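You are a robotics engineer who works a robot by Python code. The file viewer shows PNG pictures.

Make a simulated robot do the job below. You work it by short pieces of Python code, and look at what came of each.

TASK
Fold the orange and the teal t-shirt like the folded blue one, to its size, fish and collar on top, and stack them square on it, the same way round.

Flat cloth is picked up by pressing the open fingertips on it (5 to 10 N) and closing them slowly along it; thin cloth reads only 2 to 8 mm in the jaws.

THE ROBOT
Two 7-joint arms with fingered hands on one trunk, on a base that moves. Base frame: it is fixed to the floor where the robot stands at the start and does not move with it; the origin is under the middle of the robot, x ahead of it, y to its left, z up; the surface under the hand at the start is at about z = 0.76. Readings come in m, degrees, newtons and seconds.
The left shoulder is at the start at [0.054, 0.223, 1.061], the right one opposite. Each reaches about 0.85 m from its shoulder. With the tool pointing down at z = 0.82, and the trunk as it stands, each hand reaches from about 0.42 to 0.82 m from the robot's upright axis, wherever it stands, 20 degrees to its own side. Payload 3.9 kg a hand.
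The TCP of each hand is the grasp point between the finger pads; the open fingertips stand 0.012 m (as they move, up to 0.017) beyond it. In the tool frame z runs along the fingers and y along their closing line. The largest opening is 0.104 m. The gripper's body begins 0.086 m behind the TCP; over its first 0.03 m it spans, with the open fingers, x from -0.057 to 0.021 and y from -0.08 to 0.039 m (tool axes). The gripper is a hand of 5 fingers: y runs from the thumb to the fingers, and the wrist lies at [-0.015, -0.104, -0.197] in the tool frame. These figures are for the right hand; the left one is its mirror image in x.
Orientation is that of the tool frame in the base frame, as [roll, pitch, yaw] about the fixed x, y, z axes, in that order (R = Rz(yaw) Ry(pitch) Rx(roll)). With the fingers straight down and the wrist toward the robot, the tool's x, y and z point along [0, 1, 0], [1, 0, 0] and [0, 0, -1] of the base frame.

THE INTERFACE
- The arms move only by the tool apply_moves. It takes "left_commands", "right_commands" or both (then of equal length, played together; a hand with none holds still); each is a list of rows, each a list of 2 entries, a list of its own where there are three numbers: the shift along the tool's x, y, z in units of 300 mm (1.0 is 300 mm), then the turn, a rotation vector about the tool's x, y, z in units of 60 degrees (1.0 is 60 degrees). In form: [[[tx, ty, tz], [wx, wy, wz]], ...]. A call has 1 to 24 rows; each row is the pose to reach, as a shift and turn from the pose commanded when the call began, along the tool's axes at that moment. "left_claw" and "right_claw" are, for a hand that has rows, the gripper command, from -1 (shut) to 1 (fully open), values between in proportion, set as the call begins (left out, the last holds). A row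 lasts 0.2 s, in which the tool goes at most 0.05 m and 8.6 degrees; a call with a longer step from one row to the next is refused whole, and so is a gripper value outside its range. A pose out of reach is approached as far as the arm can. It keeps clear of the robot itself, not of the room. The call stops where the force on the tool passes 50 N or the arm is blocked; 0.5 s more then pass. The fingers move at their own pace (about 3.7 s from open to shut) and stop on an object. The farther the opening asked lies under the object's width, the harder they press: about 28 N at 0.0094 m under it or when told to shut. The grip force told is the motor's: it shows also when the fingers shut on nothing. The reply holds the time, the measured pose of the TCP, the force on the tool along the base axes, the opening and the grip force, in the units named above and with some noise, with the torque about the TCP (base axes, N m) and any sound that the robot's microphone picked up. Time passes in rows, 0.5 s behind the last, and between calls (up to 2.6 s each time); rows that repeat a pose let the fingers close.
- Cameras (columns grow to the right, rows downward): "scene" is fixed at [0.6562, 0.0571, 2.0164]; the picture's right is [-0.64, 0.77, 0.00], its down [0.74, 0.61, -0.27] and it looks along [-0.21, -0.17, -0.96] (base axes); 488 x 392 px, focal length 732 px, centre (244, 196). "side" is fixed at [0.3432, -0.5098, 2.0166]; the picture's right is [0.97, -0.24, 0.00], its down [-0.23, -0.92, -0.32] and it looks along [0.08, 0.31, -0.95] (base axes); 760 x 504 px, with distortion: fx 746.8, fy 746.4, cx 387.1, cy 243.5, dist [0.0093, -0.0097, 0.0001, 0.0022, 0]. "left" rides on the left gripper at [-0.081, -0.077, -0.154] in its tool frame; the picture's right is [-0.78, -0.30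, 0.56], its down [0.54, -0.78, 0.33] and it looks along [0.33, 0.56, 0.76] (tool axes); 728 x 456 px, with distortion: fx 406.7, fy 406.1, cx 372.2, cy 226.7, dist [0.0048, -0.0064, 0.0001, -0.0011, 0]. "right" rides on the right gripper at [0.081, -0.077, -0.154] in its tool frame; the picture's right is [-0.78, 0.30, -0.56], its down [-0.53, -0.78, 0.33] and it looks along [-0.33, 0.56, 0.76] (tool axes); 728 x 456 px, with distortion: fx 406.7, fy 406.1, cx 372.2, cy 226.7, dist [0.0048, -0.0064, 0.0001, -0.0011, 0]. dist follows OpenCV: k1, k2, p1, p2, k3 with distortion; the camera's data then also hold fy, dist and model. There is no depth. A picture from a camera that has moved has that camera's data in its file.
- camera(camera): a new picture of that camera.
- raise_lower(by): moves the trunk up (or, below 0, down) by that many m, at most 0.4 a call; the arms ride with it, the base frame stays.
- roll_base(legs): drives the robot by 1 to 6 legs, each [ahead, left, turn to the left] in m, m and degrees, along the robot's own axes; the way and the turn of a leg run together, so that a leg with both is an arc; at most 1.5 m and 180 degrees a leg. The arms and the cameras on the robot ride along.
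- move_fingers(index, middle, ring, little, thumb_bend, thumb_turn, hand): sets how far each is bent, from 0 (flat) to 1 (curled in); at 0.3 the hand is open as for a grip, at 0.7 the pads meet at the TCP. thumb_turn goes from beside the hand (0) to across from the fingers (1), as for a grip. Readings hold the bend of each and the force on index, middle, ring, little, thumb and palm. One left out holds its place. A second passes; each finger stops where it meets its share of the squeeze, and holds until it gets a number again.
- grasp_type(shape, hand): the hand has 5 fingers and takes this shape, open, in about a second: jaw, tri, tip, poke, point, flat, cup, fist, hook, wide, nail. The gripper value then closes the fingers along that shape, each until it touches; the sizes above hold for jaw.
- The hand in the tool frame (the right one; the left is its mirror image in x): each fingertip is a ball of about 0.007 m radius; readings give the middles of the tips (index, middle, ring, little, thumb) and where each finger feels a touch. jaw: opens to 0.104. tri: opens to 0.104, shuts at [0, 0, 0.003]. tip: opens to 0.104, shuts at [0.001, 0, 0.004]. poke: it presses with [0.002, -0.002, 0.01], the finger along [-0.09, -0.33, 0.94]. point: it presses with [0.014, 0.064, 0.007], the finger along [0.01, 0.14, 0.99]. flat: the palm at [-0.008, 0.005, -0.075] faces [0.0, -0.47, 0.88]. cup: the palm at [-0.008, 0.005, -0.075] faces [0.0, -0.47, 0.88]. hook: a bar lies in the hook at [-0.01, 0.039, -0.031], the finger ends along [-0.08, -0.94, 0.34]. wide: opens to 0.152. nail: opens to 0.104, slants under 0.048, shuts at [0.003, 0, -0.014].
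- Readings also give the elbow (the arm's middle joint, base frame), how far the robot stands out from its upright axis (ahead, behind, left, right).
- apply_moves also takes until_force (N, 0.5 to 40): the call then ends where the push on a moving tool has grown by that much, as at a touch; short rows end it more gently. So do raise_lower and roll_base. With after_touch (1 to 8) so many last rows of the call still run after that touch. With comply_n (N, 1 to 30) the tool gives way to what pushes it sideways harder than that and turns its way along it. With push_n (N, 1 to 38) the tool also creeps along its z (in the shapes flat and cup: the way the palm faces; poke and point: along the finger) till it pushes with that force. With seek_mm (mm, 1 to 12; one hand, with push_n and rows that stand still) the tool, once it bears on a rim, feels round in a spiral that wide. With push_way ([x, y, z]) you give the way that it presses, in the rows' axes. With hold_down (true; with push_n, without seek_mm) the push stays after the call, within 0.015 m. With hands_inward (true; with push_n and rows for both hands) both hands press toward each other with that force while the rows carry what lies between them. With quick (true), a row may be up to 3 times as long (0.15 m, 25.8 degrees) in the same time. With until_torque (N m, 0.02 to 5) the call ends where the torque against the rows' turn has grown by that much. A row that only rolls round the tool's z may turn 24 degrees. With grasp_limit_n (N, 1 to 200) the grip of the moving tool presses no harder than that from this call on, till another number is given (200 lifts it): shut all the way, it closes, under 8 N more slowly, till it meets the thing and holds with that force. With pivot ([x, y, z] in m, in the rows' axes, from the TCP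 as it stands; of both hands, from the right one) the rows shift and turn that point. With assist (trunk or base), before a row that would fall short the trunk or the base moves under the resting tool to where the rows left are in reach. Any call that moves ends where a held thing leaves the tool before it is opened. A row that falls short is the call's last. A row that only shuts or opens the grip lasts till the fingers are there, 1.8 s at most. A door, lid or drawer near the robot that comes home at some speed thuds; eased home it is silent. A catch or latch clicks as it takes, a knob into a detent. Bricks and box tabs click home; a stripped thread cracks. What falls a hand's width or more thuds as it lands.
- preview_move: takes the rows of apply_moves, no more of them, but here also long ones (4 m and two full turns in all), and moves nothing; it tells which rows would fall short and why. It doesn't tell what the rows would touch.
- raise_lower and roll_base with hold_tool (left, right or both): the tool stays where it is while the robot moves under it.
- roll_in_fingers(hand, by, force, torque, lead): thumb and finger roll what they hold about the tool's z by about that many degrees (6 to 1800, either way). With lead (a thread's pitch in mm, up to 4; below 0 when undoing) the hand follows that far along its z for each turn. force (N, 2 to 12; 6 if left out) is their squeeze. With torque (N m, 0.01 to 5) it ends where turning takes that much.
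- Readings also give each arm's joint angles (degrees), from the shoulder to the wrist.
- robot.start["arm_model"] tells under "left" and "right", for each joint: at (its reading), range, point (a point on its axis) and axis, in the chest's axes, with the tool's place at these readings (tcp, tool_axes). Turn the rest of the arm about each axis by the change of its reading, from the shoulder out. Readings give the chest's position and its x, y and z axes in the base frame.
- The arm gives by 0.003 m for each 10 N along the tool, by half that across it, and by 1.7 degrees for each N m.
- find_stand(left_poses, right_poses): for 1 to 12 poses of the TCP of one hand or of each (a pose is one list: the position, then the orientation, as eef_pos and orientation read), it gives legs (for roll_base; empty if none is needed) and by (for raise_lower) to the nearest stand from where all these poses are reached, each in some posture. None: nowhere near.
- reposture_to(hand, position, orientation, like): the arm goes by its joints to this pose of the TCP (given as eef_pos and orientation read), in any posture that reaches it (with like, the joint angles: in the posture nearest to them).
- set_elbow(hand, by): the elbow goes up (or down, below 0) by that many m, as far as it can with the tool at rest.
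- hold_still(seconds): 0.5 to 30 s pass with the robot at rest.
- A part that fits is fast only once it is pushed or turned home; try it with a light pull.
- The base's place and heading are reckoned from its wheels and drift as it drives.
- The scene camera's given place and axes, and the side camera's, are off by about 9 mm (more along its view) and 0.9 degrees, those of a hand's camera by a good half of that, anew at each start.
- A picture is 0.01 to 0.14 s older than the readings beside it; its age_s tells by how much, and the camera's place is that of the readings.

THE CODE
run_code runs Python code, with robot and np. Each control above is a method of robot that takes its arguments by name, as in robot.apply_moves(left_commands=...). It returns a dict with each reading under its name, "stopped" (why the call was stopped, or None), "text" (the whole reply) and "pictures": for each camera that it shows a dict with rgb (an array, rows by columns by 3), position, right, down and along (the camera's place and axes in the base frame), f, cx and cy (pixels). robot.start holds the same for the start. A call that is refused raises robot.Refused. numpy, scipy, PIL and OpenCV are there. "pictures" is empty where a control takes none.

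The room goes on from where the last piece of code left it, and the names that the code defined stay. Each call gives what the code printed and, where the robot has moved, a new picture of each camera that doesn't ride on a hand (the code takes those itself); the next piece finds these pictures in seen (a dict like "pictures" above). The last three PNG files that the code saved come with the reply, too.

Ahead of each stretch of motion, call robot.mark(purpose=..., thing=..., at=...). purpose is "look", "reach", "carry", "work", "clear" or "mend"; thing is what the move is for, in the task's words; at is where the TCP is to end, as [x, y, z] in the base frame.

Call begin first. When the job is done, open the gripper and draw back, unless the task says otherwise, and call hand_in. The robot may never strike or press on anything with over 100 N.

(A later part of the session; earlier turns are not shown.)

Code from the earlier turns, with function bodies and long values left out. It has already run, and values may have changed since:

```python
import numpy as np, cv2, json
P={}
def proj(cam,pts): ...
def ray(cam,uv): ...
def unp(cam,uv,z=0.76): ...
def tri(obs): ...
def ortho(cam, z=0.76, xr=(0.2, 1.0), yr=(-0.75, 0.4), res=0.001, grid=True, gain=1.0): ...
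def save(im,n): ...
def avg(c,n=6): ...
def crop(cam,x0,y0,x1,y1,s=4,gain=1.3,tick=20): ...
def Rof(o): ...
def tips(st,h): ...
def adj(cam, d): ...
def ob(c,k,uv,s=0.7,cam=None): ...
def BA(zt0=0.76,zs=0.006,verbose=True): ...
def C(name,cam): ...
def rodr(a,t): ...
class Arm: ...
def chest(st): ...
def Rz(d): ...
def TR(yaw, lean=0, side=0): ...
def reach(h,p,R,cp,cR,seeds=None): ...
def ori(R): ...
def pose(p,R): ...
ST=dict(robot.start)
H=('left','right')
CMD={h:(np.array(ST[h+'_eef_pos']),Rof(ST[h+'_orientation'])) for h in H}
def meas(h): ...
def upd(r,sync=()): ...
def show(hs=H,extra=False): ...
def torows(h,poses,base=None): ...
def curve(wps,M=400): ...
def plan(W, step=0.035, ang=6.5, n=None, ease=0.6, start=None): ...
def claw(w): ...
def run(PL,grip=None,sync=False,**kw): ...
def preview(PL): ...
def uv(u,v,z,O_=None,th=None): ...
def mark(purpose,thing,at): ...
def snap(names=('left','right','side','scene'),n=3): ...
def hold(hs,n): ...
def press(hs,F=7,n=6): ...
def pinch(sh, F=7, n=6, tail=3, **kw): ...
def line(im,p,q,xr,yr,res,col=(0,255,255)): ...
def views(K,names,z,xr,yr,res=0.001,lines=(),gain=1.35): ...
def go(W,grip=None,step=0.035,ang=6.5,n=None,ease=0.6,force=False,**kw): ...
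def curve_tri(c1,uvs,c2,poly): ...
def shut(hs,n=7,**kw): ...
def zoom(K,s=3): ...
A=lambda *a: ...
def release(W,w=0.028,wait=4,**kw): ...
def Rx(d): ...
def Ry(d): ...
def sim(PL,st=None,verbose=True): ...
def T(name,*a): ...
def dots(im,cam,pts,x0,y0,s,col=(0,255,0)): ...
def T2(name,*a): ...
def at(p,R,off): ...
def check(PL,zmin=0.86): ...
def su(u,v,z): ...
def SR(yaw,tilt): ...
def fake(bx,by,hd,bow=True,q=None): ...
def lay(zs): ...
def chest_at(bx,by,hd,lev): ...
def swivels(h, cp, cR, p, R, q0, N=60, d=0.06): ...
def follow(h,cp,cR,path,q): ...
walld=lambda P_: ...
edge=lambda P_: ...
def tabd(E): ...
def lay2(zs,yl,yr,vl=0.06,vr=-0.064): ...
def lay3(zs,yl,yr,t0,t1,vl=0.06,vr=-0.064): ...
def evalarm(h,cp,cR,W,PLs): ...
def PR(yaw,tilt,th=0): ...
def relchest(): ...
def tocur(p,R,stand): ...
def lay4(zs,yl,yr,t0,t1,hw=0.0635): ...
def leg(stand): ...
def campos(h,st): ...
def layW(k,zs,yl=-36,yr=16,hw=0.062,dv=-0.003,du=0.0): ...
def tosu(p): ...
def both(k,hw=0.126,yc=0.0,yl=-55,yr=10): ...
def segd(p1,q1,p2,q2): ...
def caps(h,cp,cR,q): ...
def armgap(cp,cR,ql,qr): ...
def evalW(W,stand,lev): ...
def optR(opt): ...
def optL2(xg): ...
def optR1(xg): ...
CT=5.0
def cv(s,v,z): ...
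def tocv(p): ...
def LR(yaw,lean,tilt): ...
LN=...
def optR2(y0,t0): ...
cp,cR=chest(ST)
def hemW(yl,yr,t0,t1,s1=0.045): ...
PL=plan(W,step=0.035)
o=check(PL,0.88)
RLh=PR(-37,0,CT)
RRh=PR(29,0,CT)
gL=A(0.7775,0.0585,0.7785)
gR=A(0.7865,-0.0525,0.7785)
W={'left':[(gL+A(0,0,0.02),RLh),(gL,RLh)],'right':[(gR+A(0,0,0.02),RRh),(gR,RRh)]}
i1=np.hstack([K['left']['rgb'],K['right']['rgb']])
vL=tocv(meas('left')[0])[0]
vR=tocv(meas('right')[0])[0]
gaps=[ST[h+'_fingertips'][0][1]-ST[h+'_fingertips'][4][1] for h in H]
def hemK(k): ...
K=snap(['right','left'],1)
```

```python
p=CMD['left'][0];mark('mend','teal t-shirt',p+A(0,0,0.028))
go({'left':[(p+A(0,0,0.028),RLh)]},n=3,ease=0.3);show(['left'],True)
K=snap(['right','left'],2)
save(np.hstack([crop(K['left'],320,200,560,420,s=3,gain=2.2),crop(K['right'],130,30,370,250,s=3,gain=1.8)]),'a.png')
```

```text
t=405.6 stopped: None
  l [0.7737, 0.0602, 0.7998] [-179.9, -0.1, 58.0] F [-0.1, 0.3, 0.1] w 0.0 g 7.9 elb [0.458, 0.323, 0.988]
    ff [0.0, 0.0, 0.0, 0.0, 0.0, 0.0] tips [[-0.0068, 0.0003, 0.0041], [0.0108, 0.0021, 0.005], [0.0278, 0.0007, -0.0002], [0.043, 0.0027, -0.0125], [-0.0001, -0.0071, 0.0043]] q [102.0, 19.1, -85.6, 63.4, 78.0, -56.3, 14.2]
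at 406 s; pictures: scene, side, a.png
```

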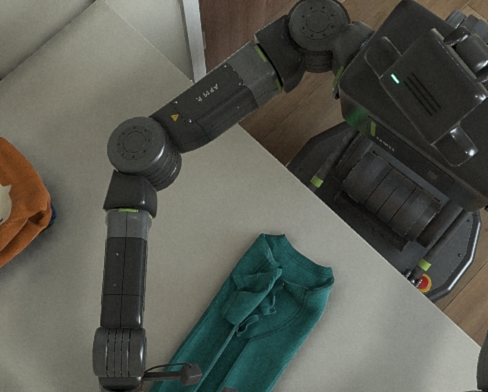

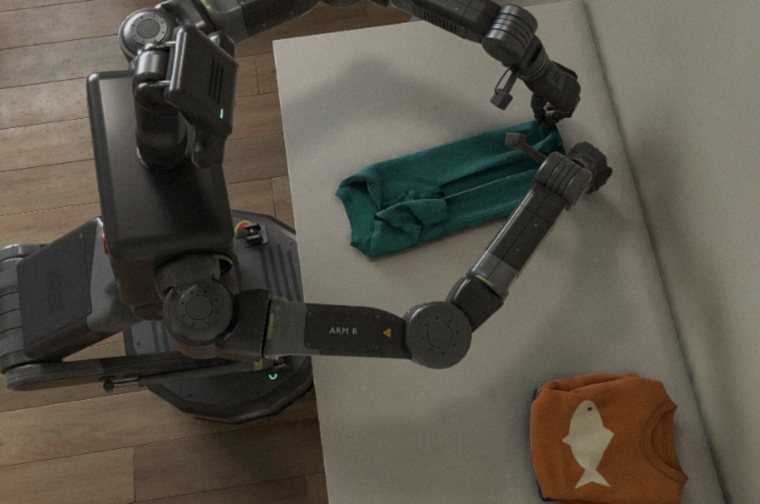

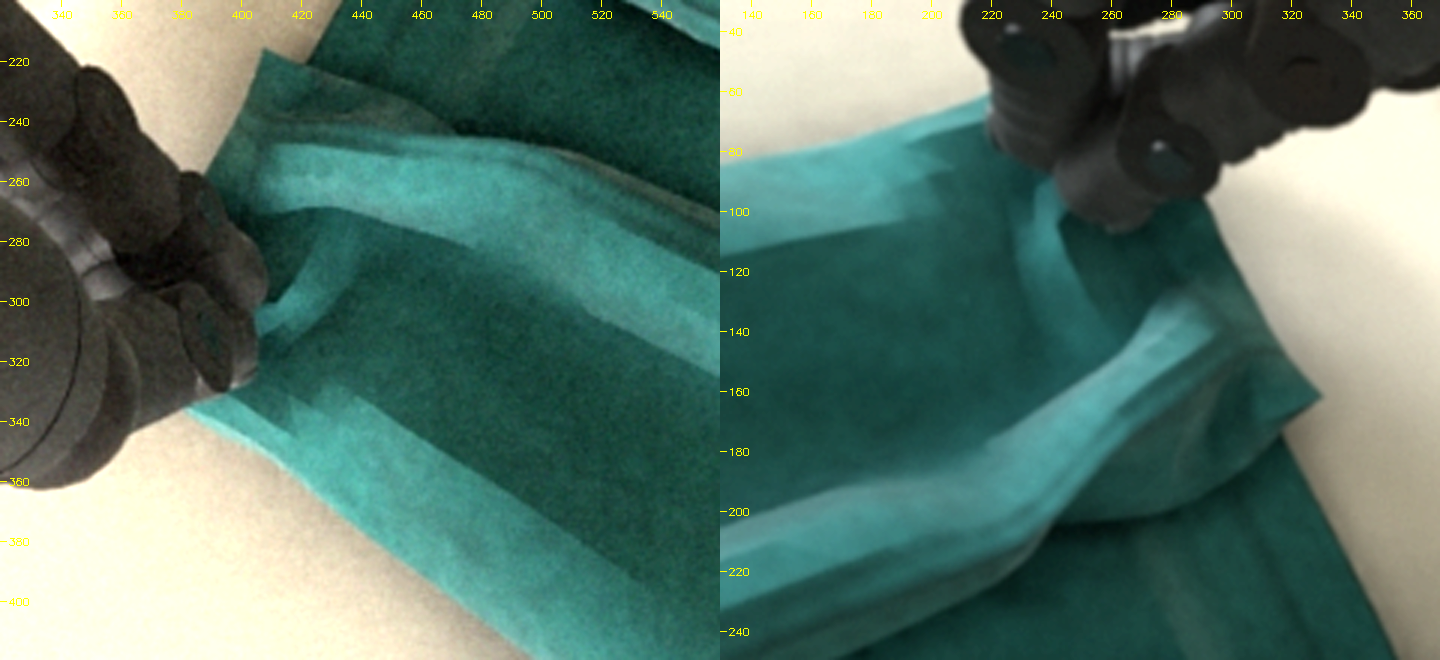

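```python
K=snap()
show(extra=True)
print(vL,vR)
from PIL import Image
def g(im,gain=1.3): return np.clip(im.astype(float)*gain,0,255).astype(np.uint8)
Image.fromarray(g(P['left']['rgb'])).save('/tmp/l.png')
Image.fromarray(g(P['right']['rgb'])).save('/tmp/r.png')
Image.fromarray(g(P['side']['rgb'],1.1)).save('/tmp/s.png')
```

```text
t=405.6 stopped: None
  l [0.7737, 0.0602, 0.7998] [-179.9, -0.1, 58.0] F [-0.1, 0.3, 0.1] w 0.0 g 7.9 elb [0.458, 0.323, 0.988]
    ff [0.0, 0.0, 0.0, 0.0, 0.0, 0.0] tips [[-0.0068, 0.0003, 0.0041], [0.0108, 0.0021, 0.005], [0.0278, 0.0007, -0.0002], [0.043, 0.0027, -0.0125], [-0.0001, -0.0071, 0.0043]] q [102.0, 19.1, -85.6, 63.4, 78.0, -56.3, 14.2]
  r [0.7839, -0.0532, 0.7767] [179.6, -0.1, 123.9] F [0.5, 1.2, 6.1] w 0.0 g 8.6 elb [0.457, -0.303, 0.951]
    ff [0.0, 0.0, 0.0, 0.0, 0.0, 0.1] tips [[0.0063, 0.0057, 0.005], [-0.0117, 0.0041, 0.0064], [-0.028, -0.0004, -0.0001], [-0.0419, 0.0022, -0.0121], [-0.0003, -0.0094, 0.0034]] q [94.6, 19.4, -75.4, 60.7, 72.4, -58.2, 6.9]
[0.407 0.053 0.775] [ 0.407 -0.059  0.777]
at 406 s; pictures: l.png, r.png, s.png
```

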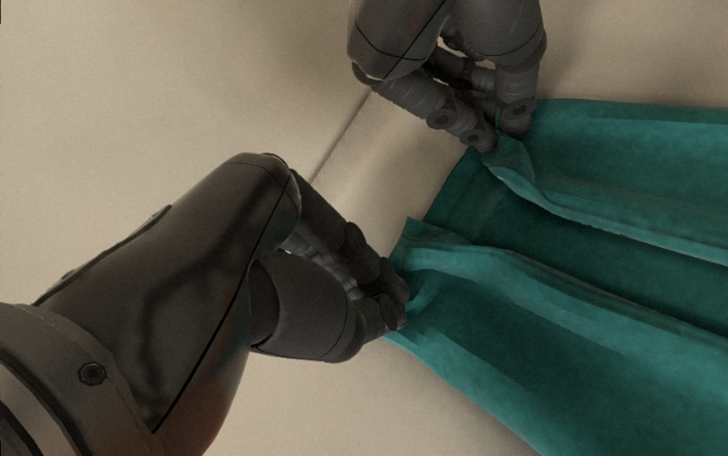

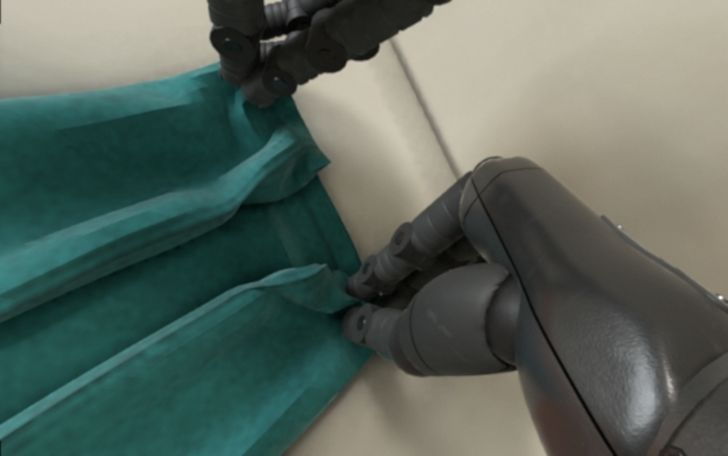

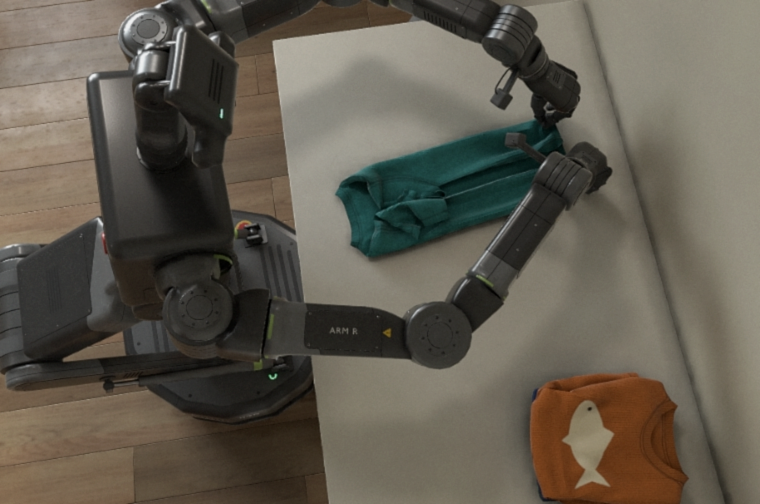

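```python
full=hemK([(0.385,0,0.85,0,0),(0.33,0,0.915,-3,0),(0.22,0,0.95,-6,0),(0.12,0,0.90,-9,0),(0.075,0,0.815,-12,0)])
PL=plan(full);o=check(PL);print(preview(PL)['text'][:400])
W=hemK([(0.398,0,0.825,0,0),(0.375,0,0.865,-1,0)])
mark('work','teal t-shirt hem',cv(0.075,0,0.815))
r=go(W,step=0.025)
show(extra=True)
K=snap()
save(np.vstack([g(P['left']['rgb']),g(P['right']['rgb'])]),'/tmp/a.png')
```

```text
left elbow min z 0.990 min y 0.322 end [0.424 0.404 1.016] wrist end [0.424 0.083 0.975] minz 0.962 q [108.  34. -88. 132.  72. -74.  71.] err 0.0001
right elbow min z 0.956 min y -0.443 end [ 0.378 -0.443  0.969] wrist end [ 0.438 -0.131  0.976] minz 0.941 q [ 96.  48. -74. 134.  75. -80.  54.] err 0.0002
every row is in reach
left fingertips at the last pose, as now bent (base frame): [[0.44, 0.026, 0.81], [0.449, 0.04, 0.806], [0.457, 0.056, 0.81], [0.469, 0.067, 0.819], [0.436, 0.036, 0.81]]
right fingertips at the last pose, as now bent (base frame): [[0.455, -0.075, 0.807], [0.463, -0.091, 0.804], [0.47, -0.107, 0.809], [0.482, -0.117, 0.819], [0.446, -0.089, 0.81]]
t=407.3 stopped: None
  l [0.7423, 0.0579, 0.8635] [-179.3, 0.4, 58.0] F [-0.4, 0.3, -0.2] w 0.0 g 7.3 elb [0.451, 0.341, 1.023]
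    ff [0.0, 0.0, 0.0, 0.1, 0.0, 0.0] tips [[-0.0068, 0.0003, 0.0041], [0.0108, 0.0021, 0.005], [0.0278, 0.0007, -0.0002], [0.043, 0.0027, -0.0125], [-0.0001, -0.0071, 0.0043]] q [108.5, 22.6, -84.8, 72.2, 80.5, -63.1, 19.7]
  r [0.7537, -0.0571, 0.8639] [-179.3, -0.3, 124.1] F [-0.2, -0.1, 0.0] w 0.0 g 7.5 elb [0.454, -0.323, 0.992]
    ff [0.0, 0.0, 0.0, 0.1, 0.1, 0.1] tips [[0.0063, 0.0057, 0.005], [-0.0113, 0.0026, 0.0061], [-0.028, -0.0004, -0.0001], [-0.0419, 0.0022, -0.0121], [-0.0003, -0.0094, 0.0034]] q [102.1, 23.1, -73.1, 69.6, 75.4, -68.6, 12.0]
at 408 s; pictures: scene, side, a.png
```

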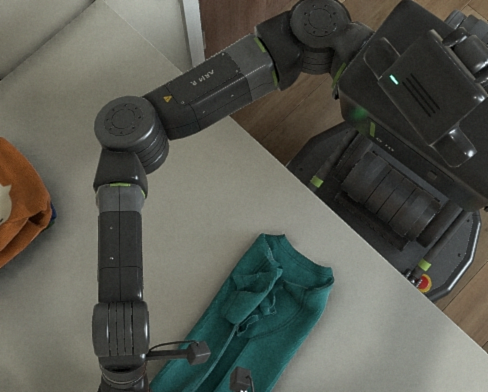

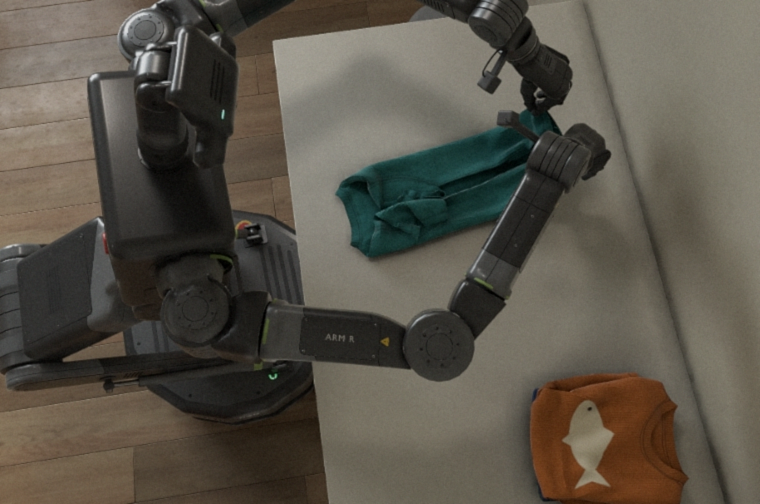

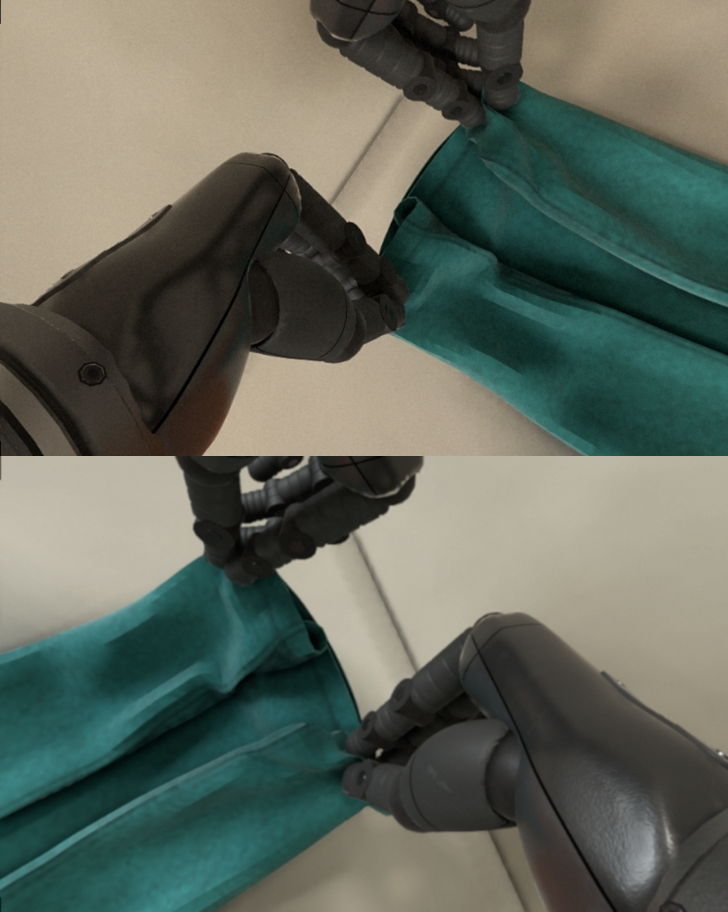

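```python
W=hemK([(0.325,0,0.912,-3,0),(0.22,0,0.94,-6,0),(0.125,0,0.895,-9,0),(0.10,0,0.865,-10,0)])
r=go(W,step=0.03)
show(extra=True)
K=snap()
save(np.vstack([g(P['left']['rgb']),g(P['right']['rgb'])]),'/tmp/a.png')
ln=[(cv(s,-0.1,0)[:2],cv(s,0.1,0)[:2]) for s in (0,0.218)]+[(cv(0,v,0)[:2],cv(0.218,v,0)[:2]) for v in(-0.0885,0.0885)]
save(views(K,['side','scene'],0.78,(0.3,0.75),(-0.2,0.2),0.001,ln),'/tmp/b.png')
```

```text
t=411.4 stopped: None
  l [0.4678, 0.0337, 0.863] [-171.8, 5.9, 58.5] F [-0.5, 0.3, -0.2] w 0.0 g 8.3 elb [0.417, 0.406, 1.042]
    ff [0.0, 0.0, 0.0, 0.0, 0.1, 0.0] tips [[-0.0068, 0.0003, 0.0041], [0.0108, 0.0021, 0.005], [0.0278, 0.0007, -0.0002], [0.043, 0.0027, -0.0125], [-0.0001, -0.0071, 0.0043]] q [112.7, 35.2, -83.3, 127.6, 79.7, -76.5, 64.9]
  r [0.4794, -0.0817, 0.8622] [-171.2, -4.8, 123.7] F [0.1, -0.2, -0.1] w 0.0 g 7.8 elb [0.385, -0.437, 0.991]
    ff [0.1, 0.1, 0.0, 0.1, 0.0, 0.0] tips [[0.0063, 0.0057, 0.005], [-0.0122, 0.002, 0.0053], [-0.028, -0.0004, -0.0001], [-0.0419, 0.0022, -0.0121], [-0.0004, -0.0095, 0.0035]] q [100.8, 46.4, -70.0, 129.5, 81.0, -83.2, 50.3]
at 412 s; pictures: scene, side, a.png, b.png
```

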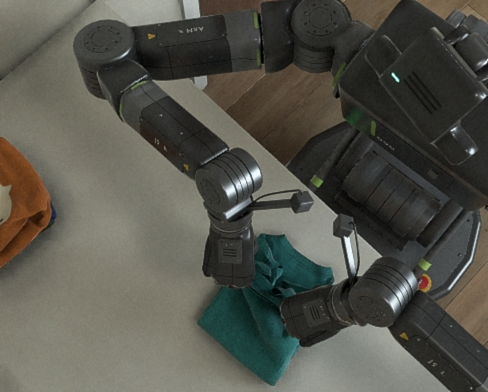

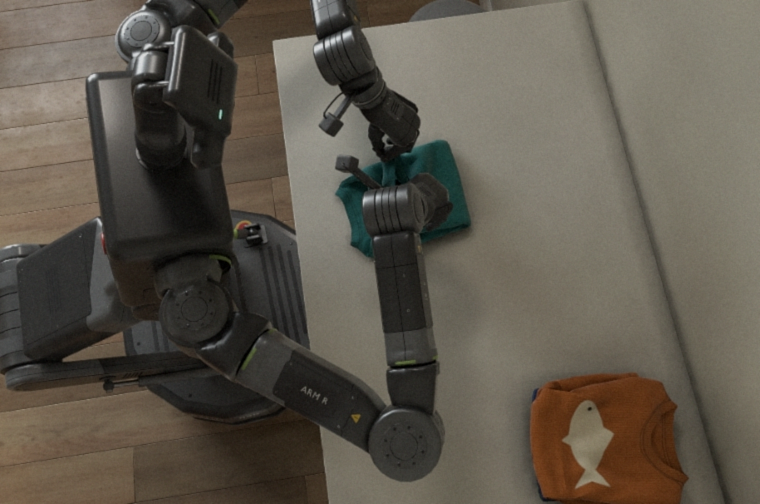

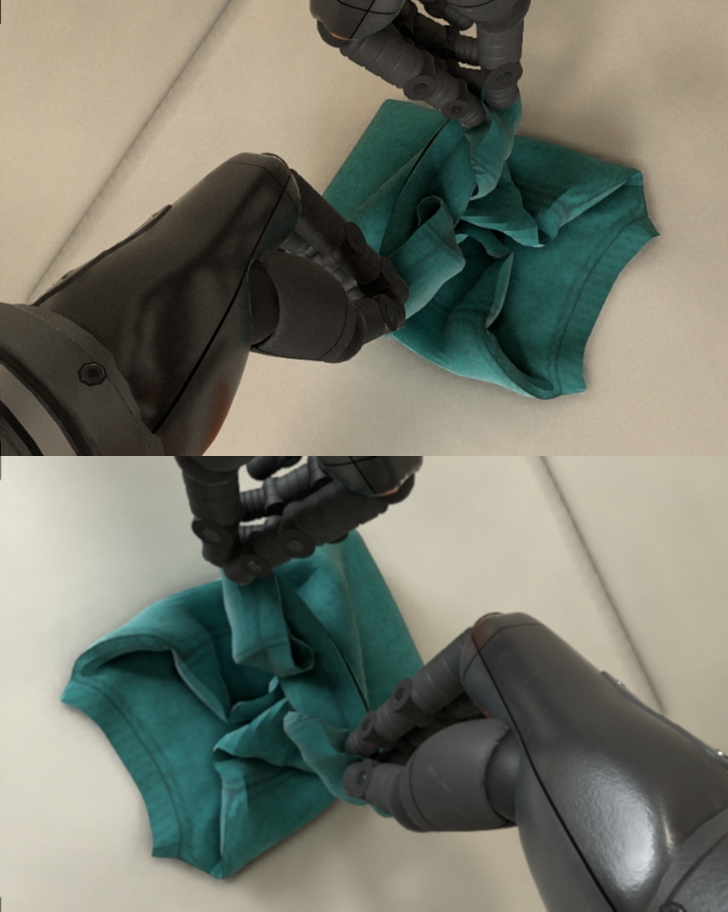

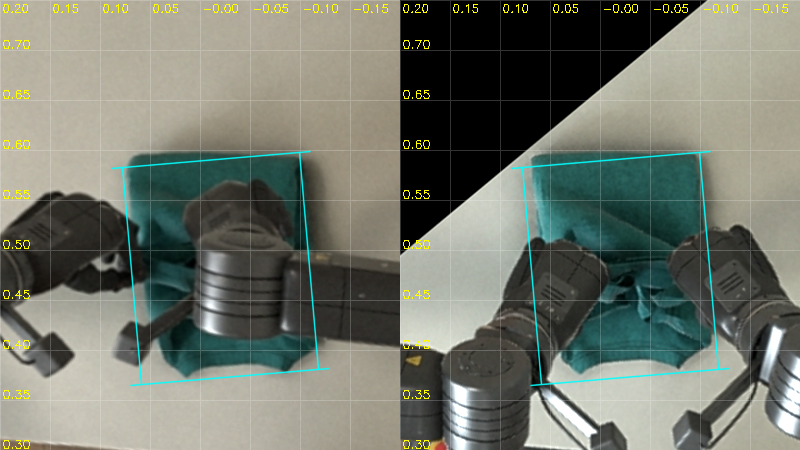

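```python
show()
W={'left':[(cv(0.078,vL[1]+0.001,0.842),PR(-37,-11,CT)),(cv(0.060,vL[1]+0.002,0.818),PR(-37,-12,CT))],
   'right':[(cv(0.087,vR[1]-0.001,0.842),PR(29,-11,CT)),(cv(0.074,vR[1]-0.002,0.818),PR(29,-12,CT))]}
PL=plan(W,step=0.02);o=check(PL);print(preview(PL)['text'][:500])
```

```text
t=411.4 stopped: None
  l [0.4678, 0.0337, 0.863] [-171.8, 5.9, 58.5] F [-0.5, 0.3, -0.2] w 0.0 g 8.3 elb [0.417, 0.406, 1.042]
  r [0.4794, -0.0817, 0.8622] [-171.2, -4.8, 123.7] F [0.1, -0.2, -0.1] w 0.0 g 7.8 elb [0.385, -0.437, 0.991]
left elbow min z 1.018 min y 0.403 end [0.423 0.403 1.018] wrist end [0.409 0.084 0.978] minz 0.978 q [108.  34. -87. 135.  72. -75.  73.] err 0.0002
right elbow min z 0.969 min y -0.445 end [ 0.376 -0.445  0.969] wrist end [ 0.435 -0.133  0.98 ] minz 0.980 q [ 95.  49. -73. 135.  76. -81.  54.] err 0.0002
every row is in reach
left fingertips at the last pose, as now bent (base frame): [[0.425, 0.027, 0.813], [0.434, 0.041, 0.809], [0.442, 0.056, 0.813], [0.454, 0.068, 0.822], [0.421, 0.036, 0.813]]
right fingertips at the last pose, as now bent (base frame): [[0.452, -0.077, 0.81], [0.459, -0.095, 0.808], [0.467, -0.109, 0.812], [0.479, -0.119, 0.822], [0.444, -0.091, 0.813]]
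at 412 s; pictures: scene, side
```

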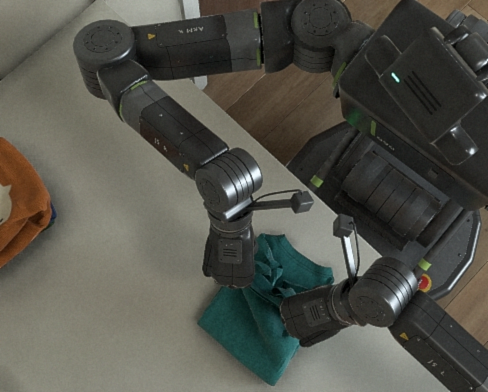

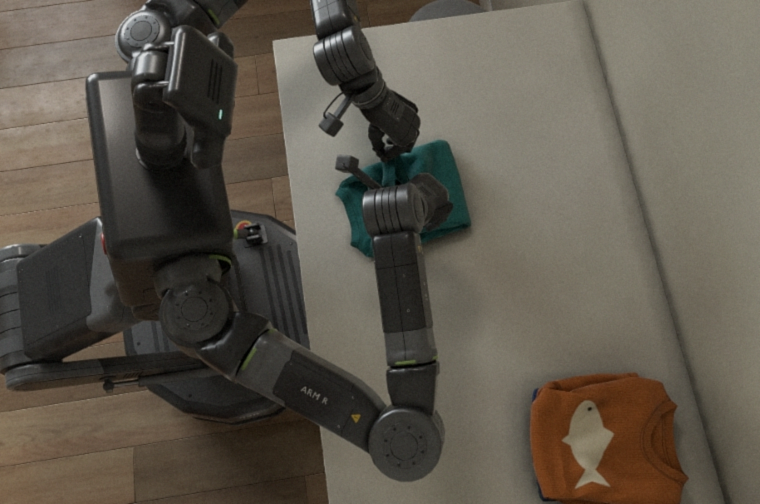

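```python
mark('work','teal t-shirt hem',cv(0.067,0,0.818))
r=go(W,step=0.02)
show(extra=True)
K=snap()
save(np.vstack([g(P['left']['rgb']),g(P['right']['rgb'])]),'/tmp/a.png')
save(views(K,['side','scene'],0.78,(0.33,0.66),(-0.17,0.13),0.0006,ln),'/tmp/b.png')
```

```text
t=413.7 stopped: None
  l [0.4281, 0.032, 0.8158] [-170.2, 7.2, 58.6] F [-0.2, 0.5, 0.0] w 0.0 g 7.8 elb [0.421, 0.405, 1.02]
    ff [0.1, 0.1, 0.0, 0.0, 0.0, 0.0] tips [[-0.0068, 0.0003, 0.0041], [0.0108, 0.0021, 0.005], [0.0278, 0.0007, -0.0002], [0.043, 0.0027, -0.0125], [-0.0001, -0.0071, 0.0043]] q [108.6, 35.0, -87.8, 135.1, 72.4, -75.0, 73.3]
  r [0.4515, -0.0859, 0.8151] [-169.4, -5.9, 123.6] F [0.2, -0.4, 0.2] w 0.0 g 7.7 elb [0.373, -0.447, 0.966]
    ff [0.0, 0.0, 0.0, 0.0, 0.1, 0.1] tips [[0.0063, 0.0057, 0.005], [-0.0122, 0.002, 0.0053], [-0.028, -0.0004, -0.0001], [-0.0419, 0.0022, -0.0121], [-0.0004, -0.0095, 0.0035]] q [94.9, 49.0, -72.9, 135.3, 75.4, -80.7, 53.4]
at 415 s; pictures: scene, side, a.png, b.png
```

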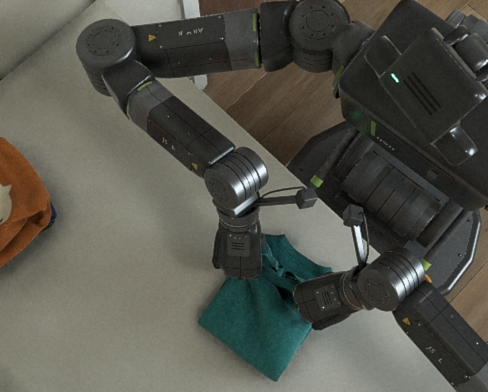

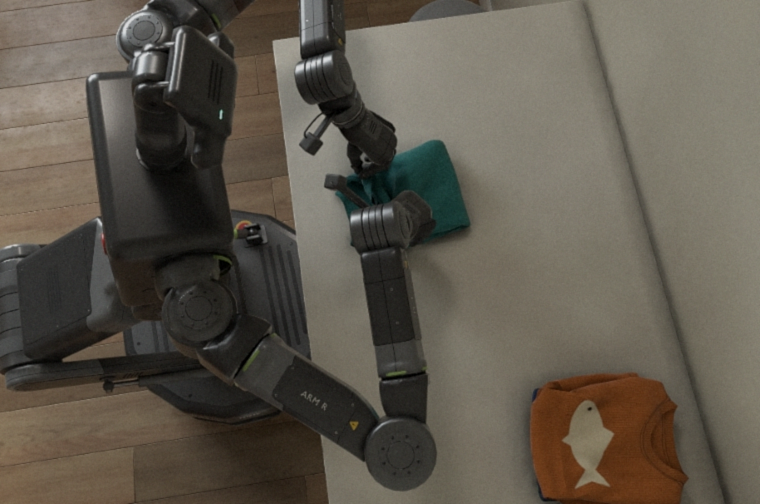

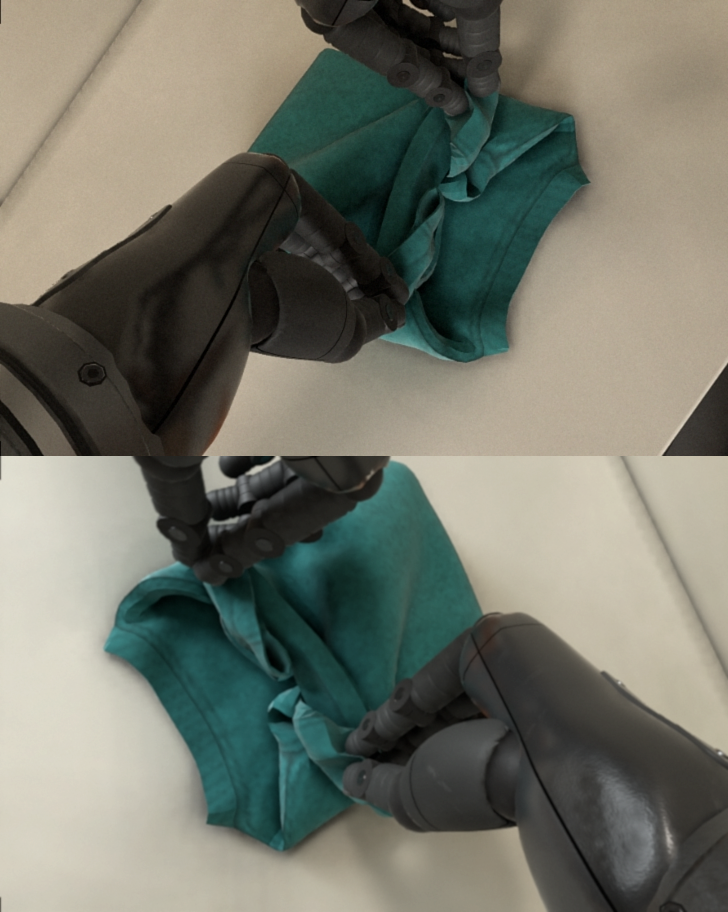

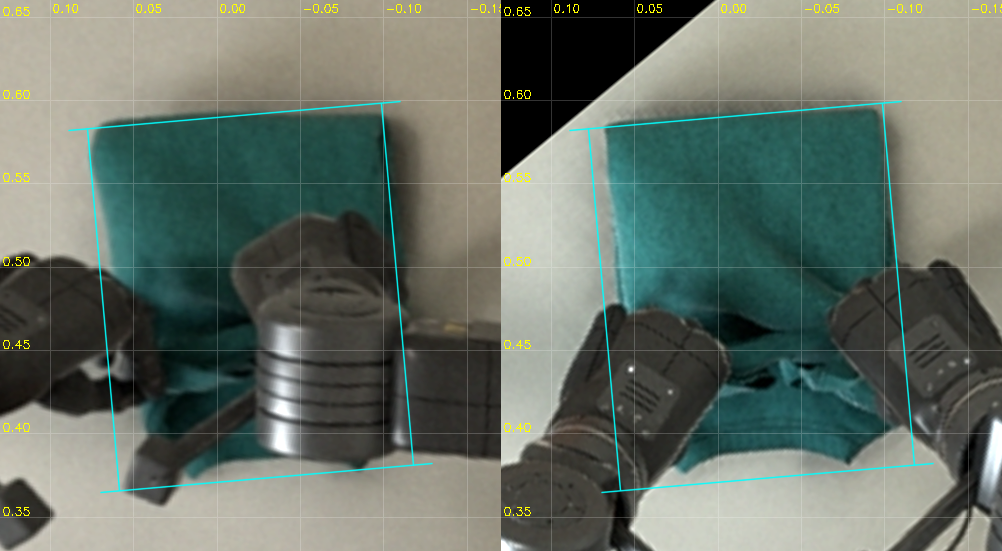

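```python
RL2=PR(-32,-12,CT);RR2=PR(24,-12,CT)
W={'left':[(cv(0.060,vL[1]+0.002,0.845),PR(-37,-12,CT)),(cv(0.10,0.062,0.885),PR(-35,-12,CT)),(cv(0.195,0.062,0.875),RL2)],
   'right':[(cv(0.074,vR[1]-0.002,0.845),PR(29,-12,CT)),(cv(0.11,-0.064,0.885),PR(27,-12,CT)),(cv(0.195,-0.064,0.875),RR2)]}
PL=plan(W,step=0.025);o=check(PL);print(preview(PL)['text'][:200])
W1={h:W[h][:1] for h in W}
mark('clear','teal t-shirt hem',cv(0.067,0,0.86))
W1={'left':[(cv(0.060,vL[1]+0.002,0.84),PR(-37,-12,CT)),(cv(0.068,0.058,0.868),PR(-36,-12,CT))],
   'right':[(cv(0.074,vR[1]-0.002,0.84),PR(29,-12,CT)),(cv(0.08,-0.063,0.868),PR(28,-12,CT))]}
r=release(W1,w=0.027,wait=5,step=0.02)
show(extra=True)
K=snap()
save(np.vstack([g(P['left']['rgb']),g(P['right']['rgb'])]),'/tmp/a.png')
```

```text
left elbow min z 1.026 min y 0.398 end [0.424 0.398 1.04 ] wrist end [0.538 0.098 1.036] minz 0.988 q [113.  33. -84. 108.  84. -76.  51.] err 0.0000
right elbow min z 0.973 min y -0.444 end [ 0.415 -0.401  0.996] wrist end [ 0.551 -0.121  1.037] minz 0.990 q [102.  39. -71. 108.  81. -84.  41.] err 0.0000
every row is in reach
left fingertips at the last pose, as now bent (base frame): [[0.559, 0.045, 0.87], [0.567, 0.06, 0.867], [0.574, 0.076, 0.87], [0.585, 0.089, 0.88], [0.555, 0.054, 0.87]]
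right f
t=418.7 stopped: None
  l [0.4355, 0.0354, 0.8664] [-170.1, 7.2, 59.4] F [-0.2, 0.4, 0.1] w 0.0268 g 0.1 elb [0.416, 0.407, 1.047]
    ff [0.1, 0.0, 0.1, 0.0, 0.0, 0.1] tips [[-0.0059, 0.0208, 0.0049], [0.0112, 0.0203, 0.004], [0.0276, 0.0209, 0.0001], [0.0431, 0.0226, -0.0122], [0.0007, -0.0221, 0.0033]] q [113.9, 35.4, -82.0, 132.3, 82.4, -78.1, 70.4]
  r [0.4575, -0.0871, 0.8649] [-169.6, -5.4, 122.6] F [0.2, -0.3, -0.2] w 0.0256 g 0.0 elb [0.381, -0.442, 0.995]
    ff [0.0, 0.1, 0.1, 0.0, 0.1, 0.1] tips [[0.0064, 0.0205, 0.0038], [-0.0112, 0.0212, 0.0043], [-0.0269, 0.0206, 0.0], [-0.0429, 0.0233, -0.0115], [-0.0003, -0.0218, 0.0032]] q [102.1, 47.6, -69.4, 132.6, 83.8, -84.8, 53.7]
at 419 s; pictures: scene, side, a.png
```

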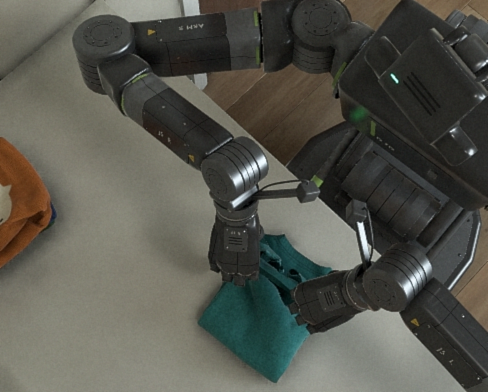

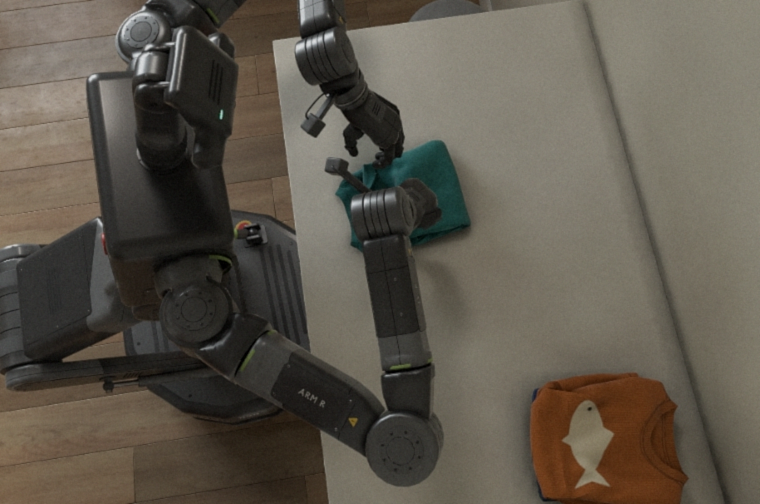

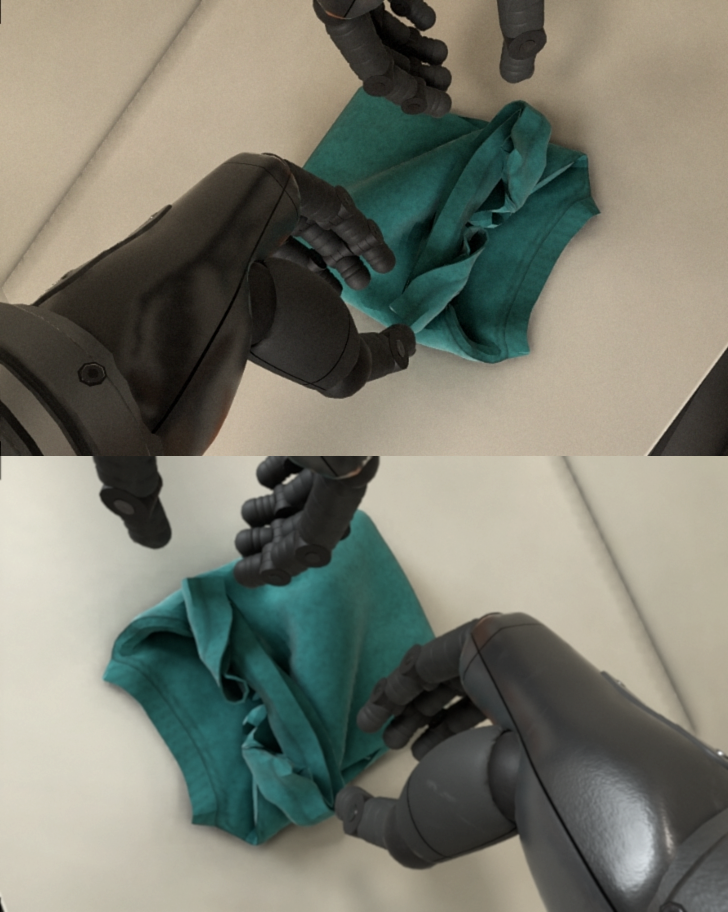

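```python
W={'left':[(cv(0.13,0.062,0.875),PR(-34,-12,CT)),(cv(0.205,0.063,0.845),RL2)],
   'right':[(cv(0.135,-0.062,0.875),PR(26,-12,CT)),(cv(0.203,-0.061,0.845),RR2)]}
mark('reach','teal t-shirt fold end',cv(0.208,0,0.78))
r=go(W,grip={'left':0.033,'right':0.033},step=0.03)
show(extra=True)
K=snap()
save(np.vstack([g(P['left']['rgb']),g(P['right']['rgb'])]),'/tmp/a.png')
save(views(K,['left','right'],0.775,(0.33,0.66),(-0.17,0.13),0.0006,ln),'/tmp/b.png')
save(views(K,['side','scene'],0.775,(0.33,0.66),(-0.17,0.13),0.0006,ln),'/tmp/c.png')
```

```text
t=420.5 stopped: None
  l [0.5714, 0.0524, 0.8432] [-169.8, 6.2, 63.4] F [-0.3, 0.8, 0.3] w 0.0324 g 0.1 elb [0.423, 0.401, 1.026]
    ff [0.0, 0.0, 0.0, 0.1, 0.0, 0.0] tips [[-0.0056, 0.0251, 0.0038], [0.0111, 0.0236, 0.0042], [0.0278, 0.0243, -0.0004], [0.0424, 0.0265, -0.0118], [-0.0005, -0.023, 0.003]] q [109.7, 34.1, -86.3, 108.1, 80.2, -72.7, 50.7]
  r [0.5806, -0.0745, 0.8423] [-169.0, -4.9, 118.8] F [0.0, -0.3, 0.2] w 0.0313 g 0.0 elb [0.414, -0.402, 0.984]
    ff [0.0, 0.1, 0.0, 0.0, 0.0, 0.0] tips [[0.0059, 0.0248, 0.0034], [-0.0112, 0.0238, 0.004], [-0.0276, 0.0246, 0.0002], [-0.0426, 0.025, -0.0121], [-0.0007, -0.0245, 0.0029]] q [100.1, 38.6, -74.1, 107.8, 77.8, -80.8, 40.9]
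at 421 s; pictures: scene, side, a.png, b.png, c.png
```

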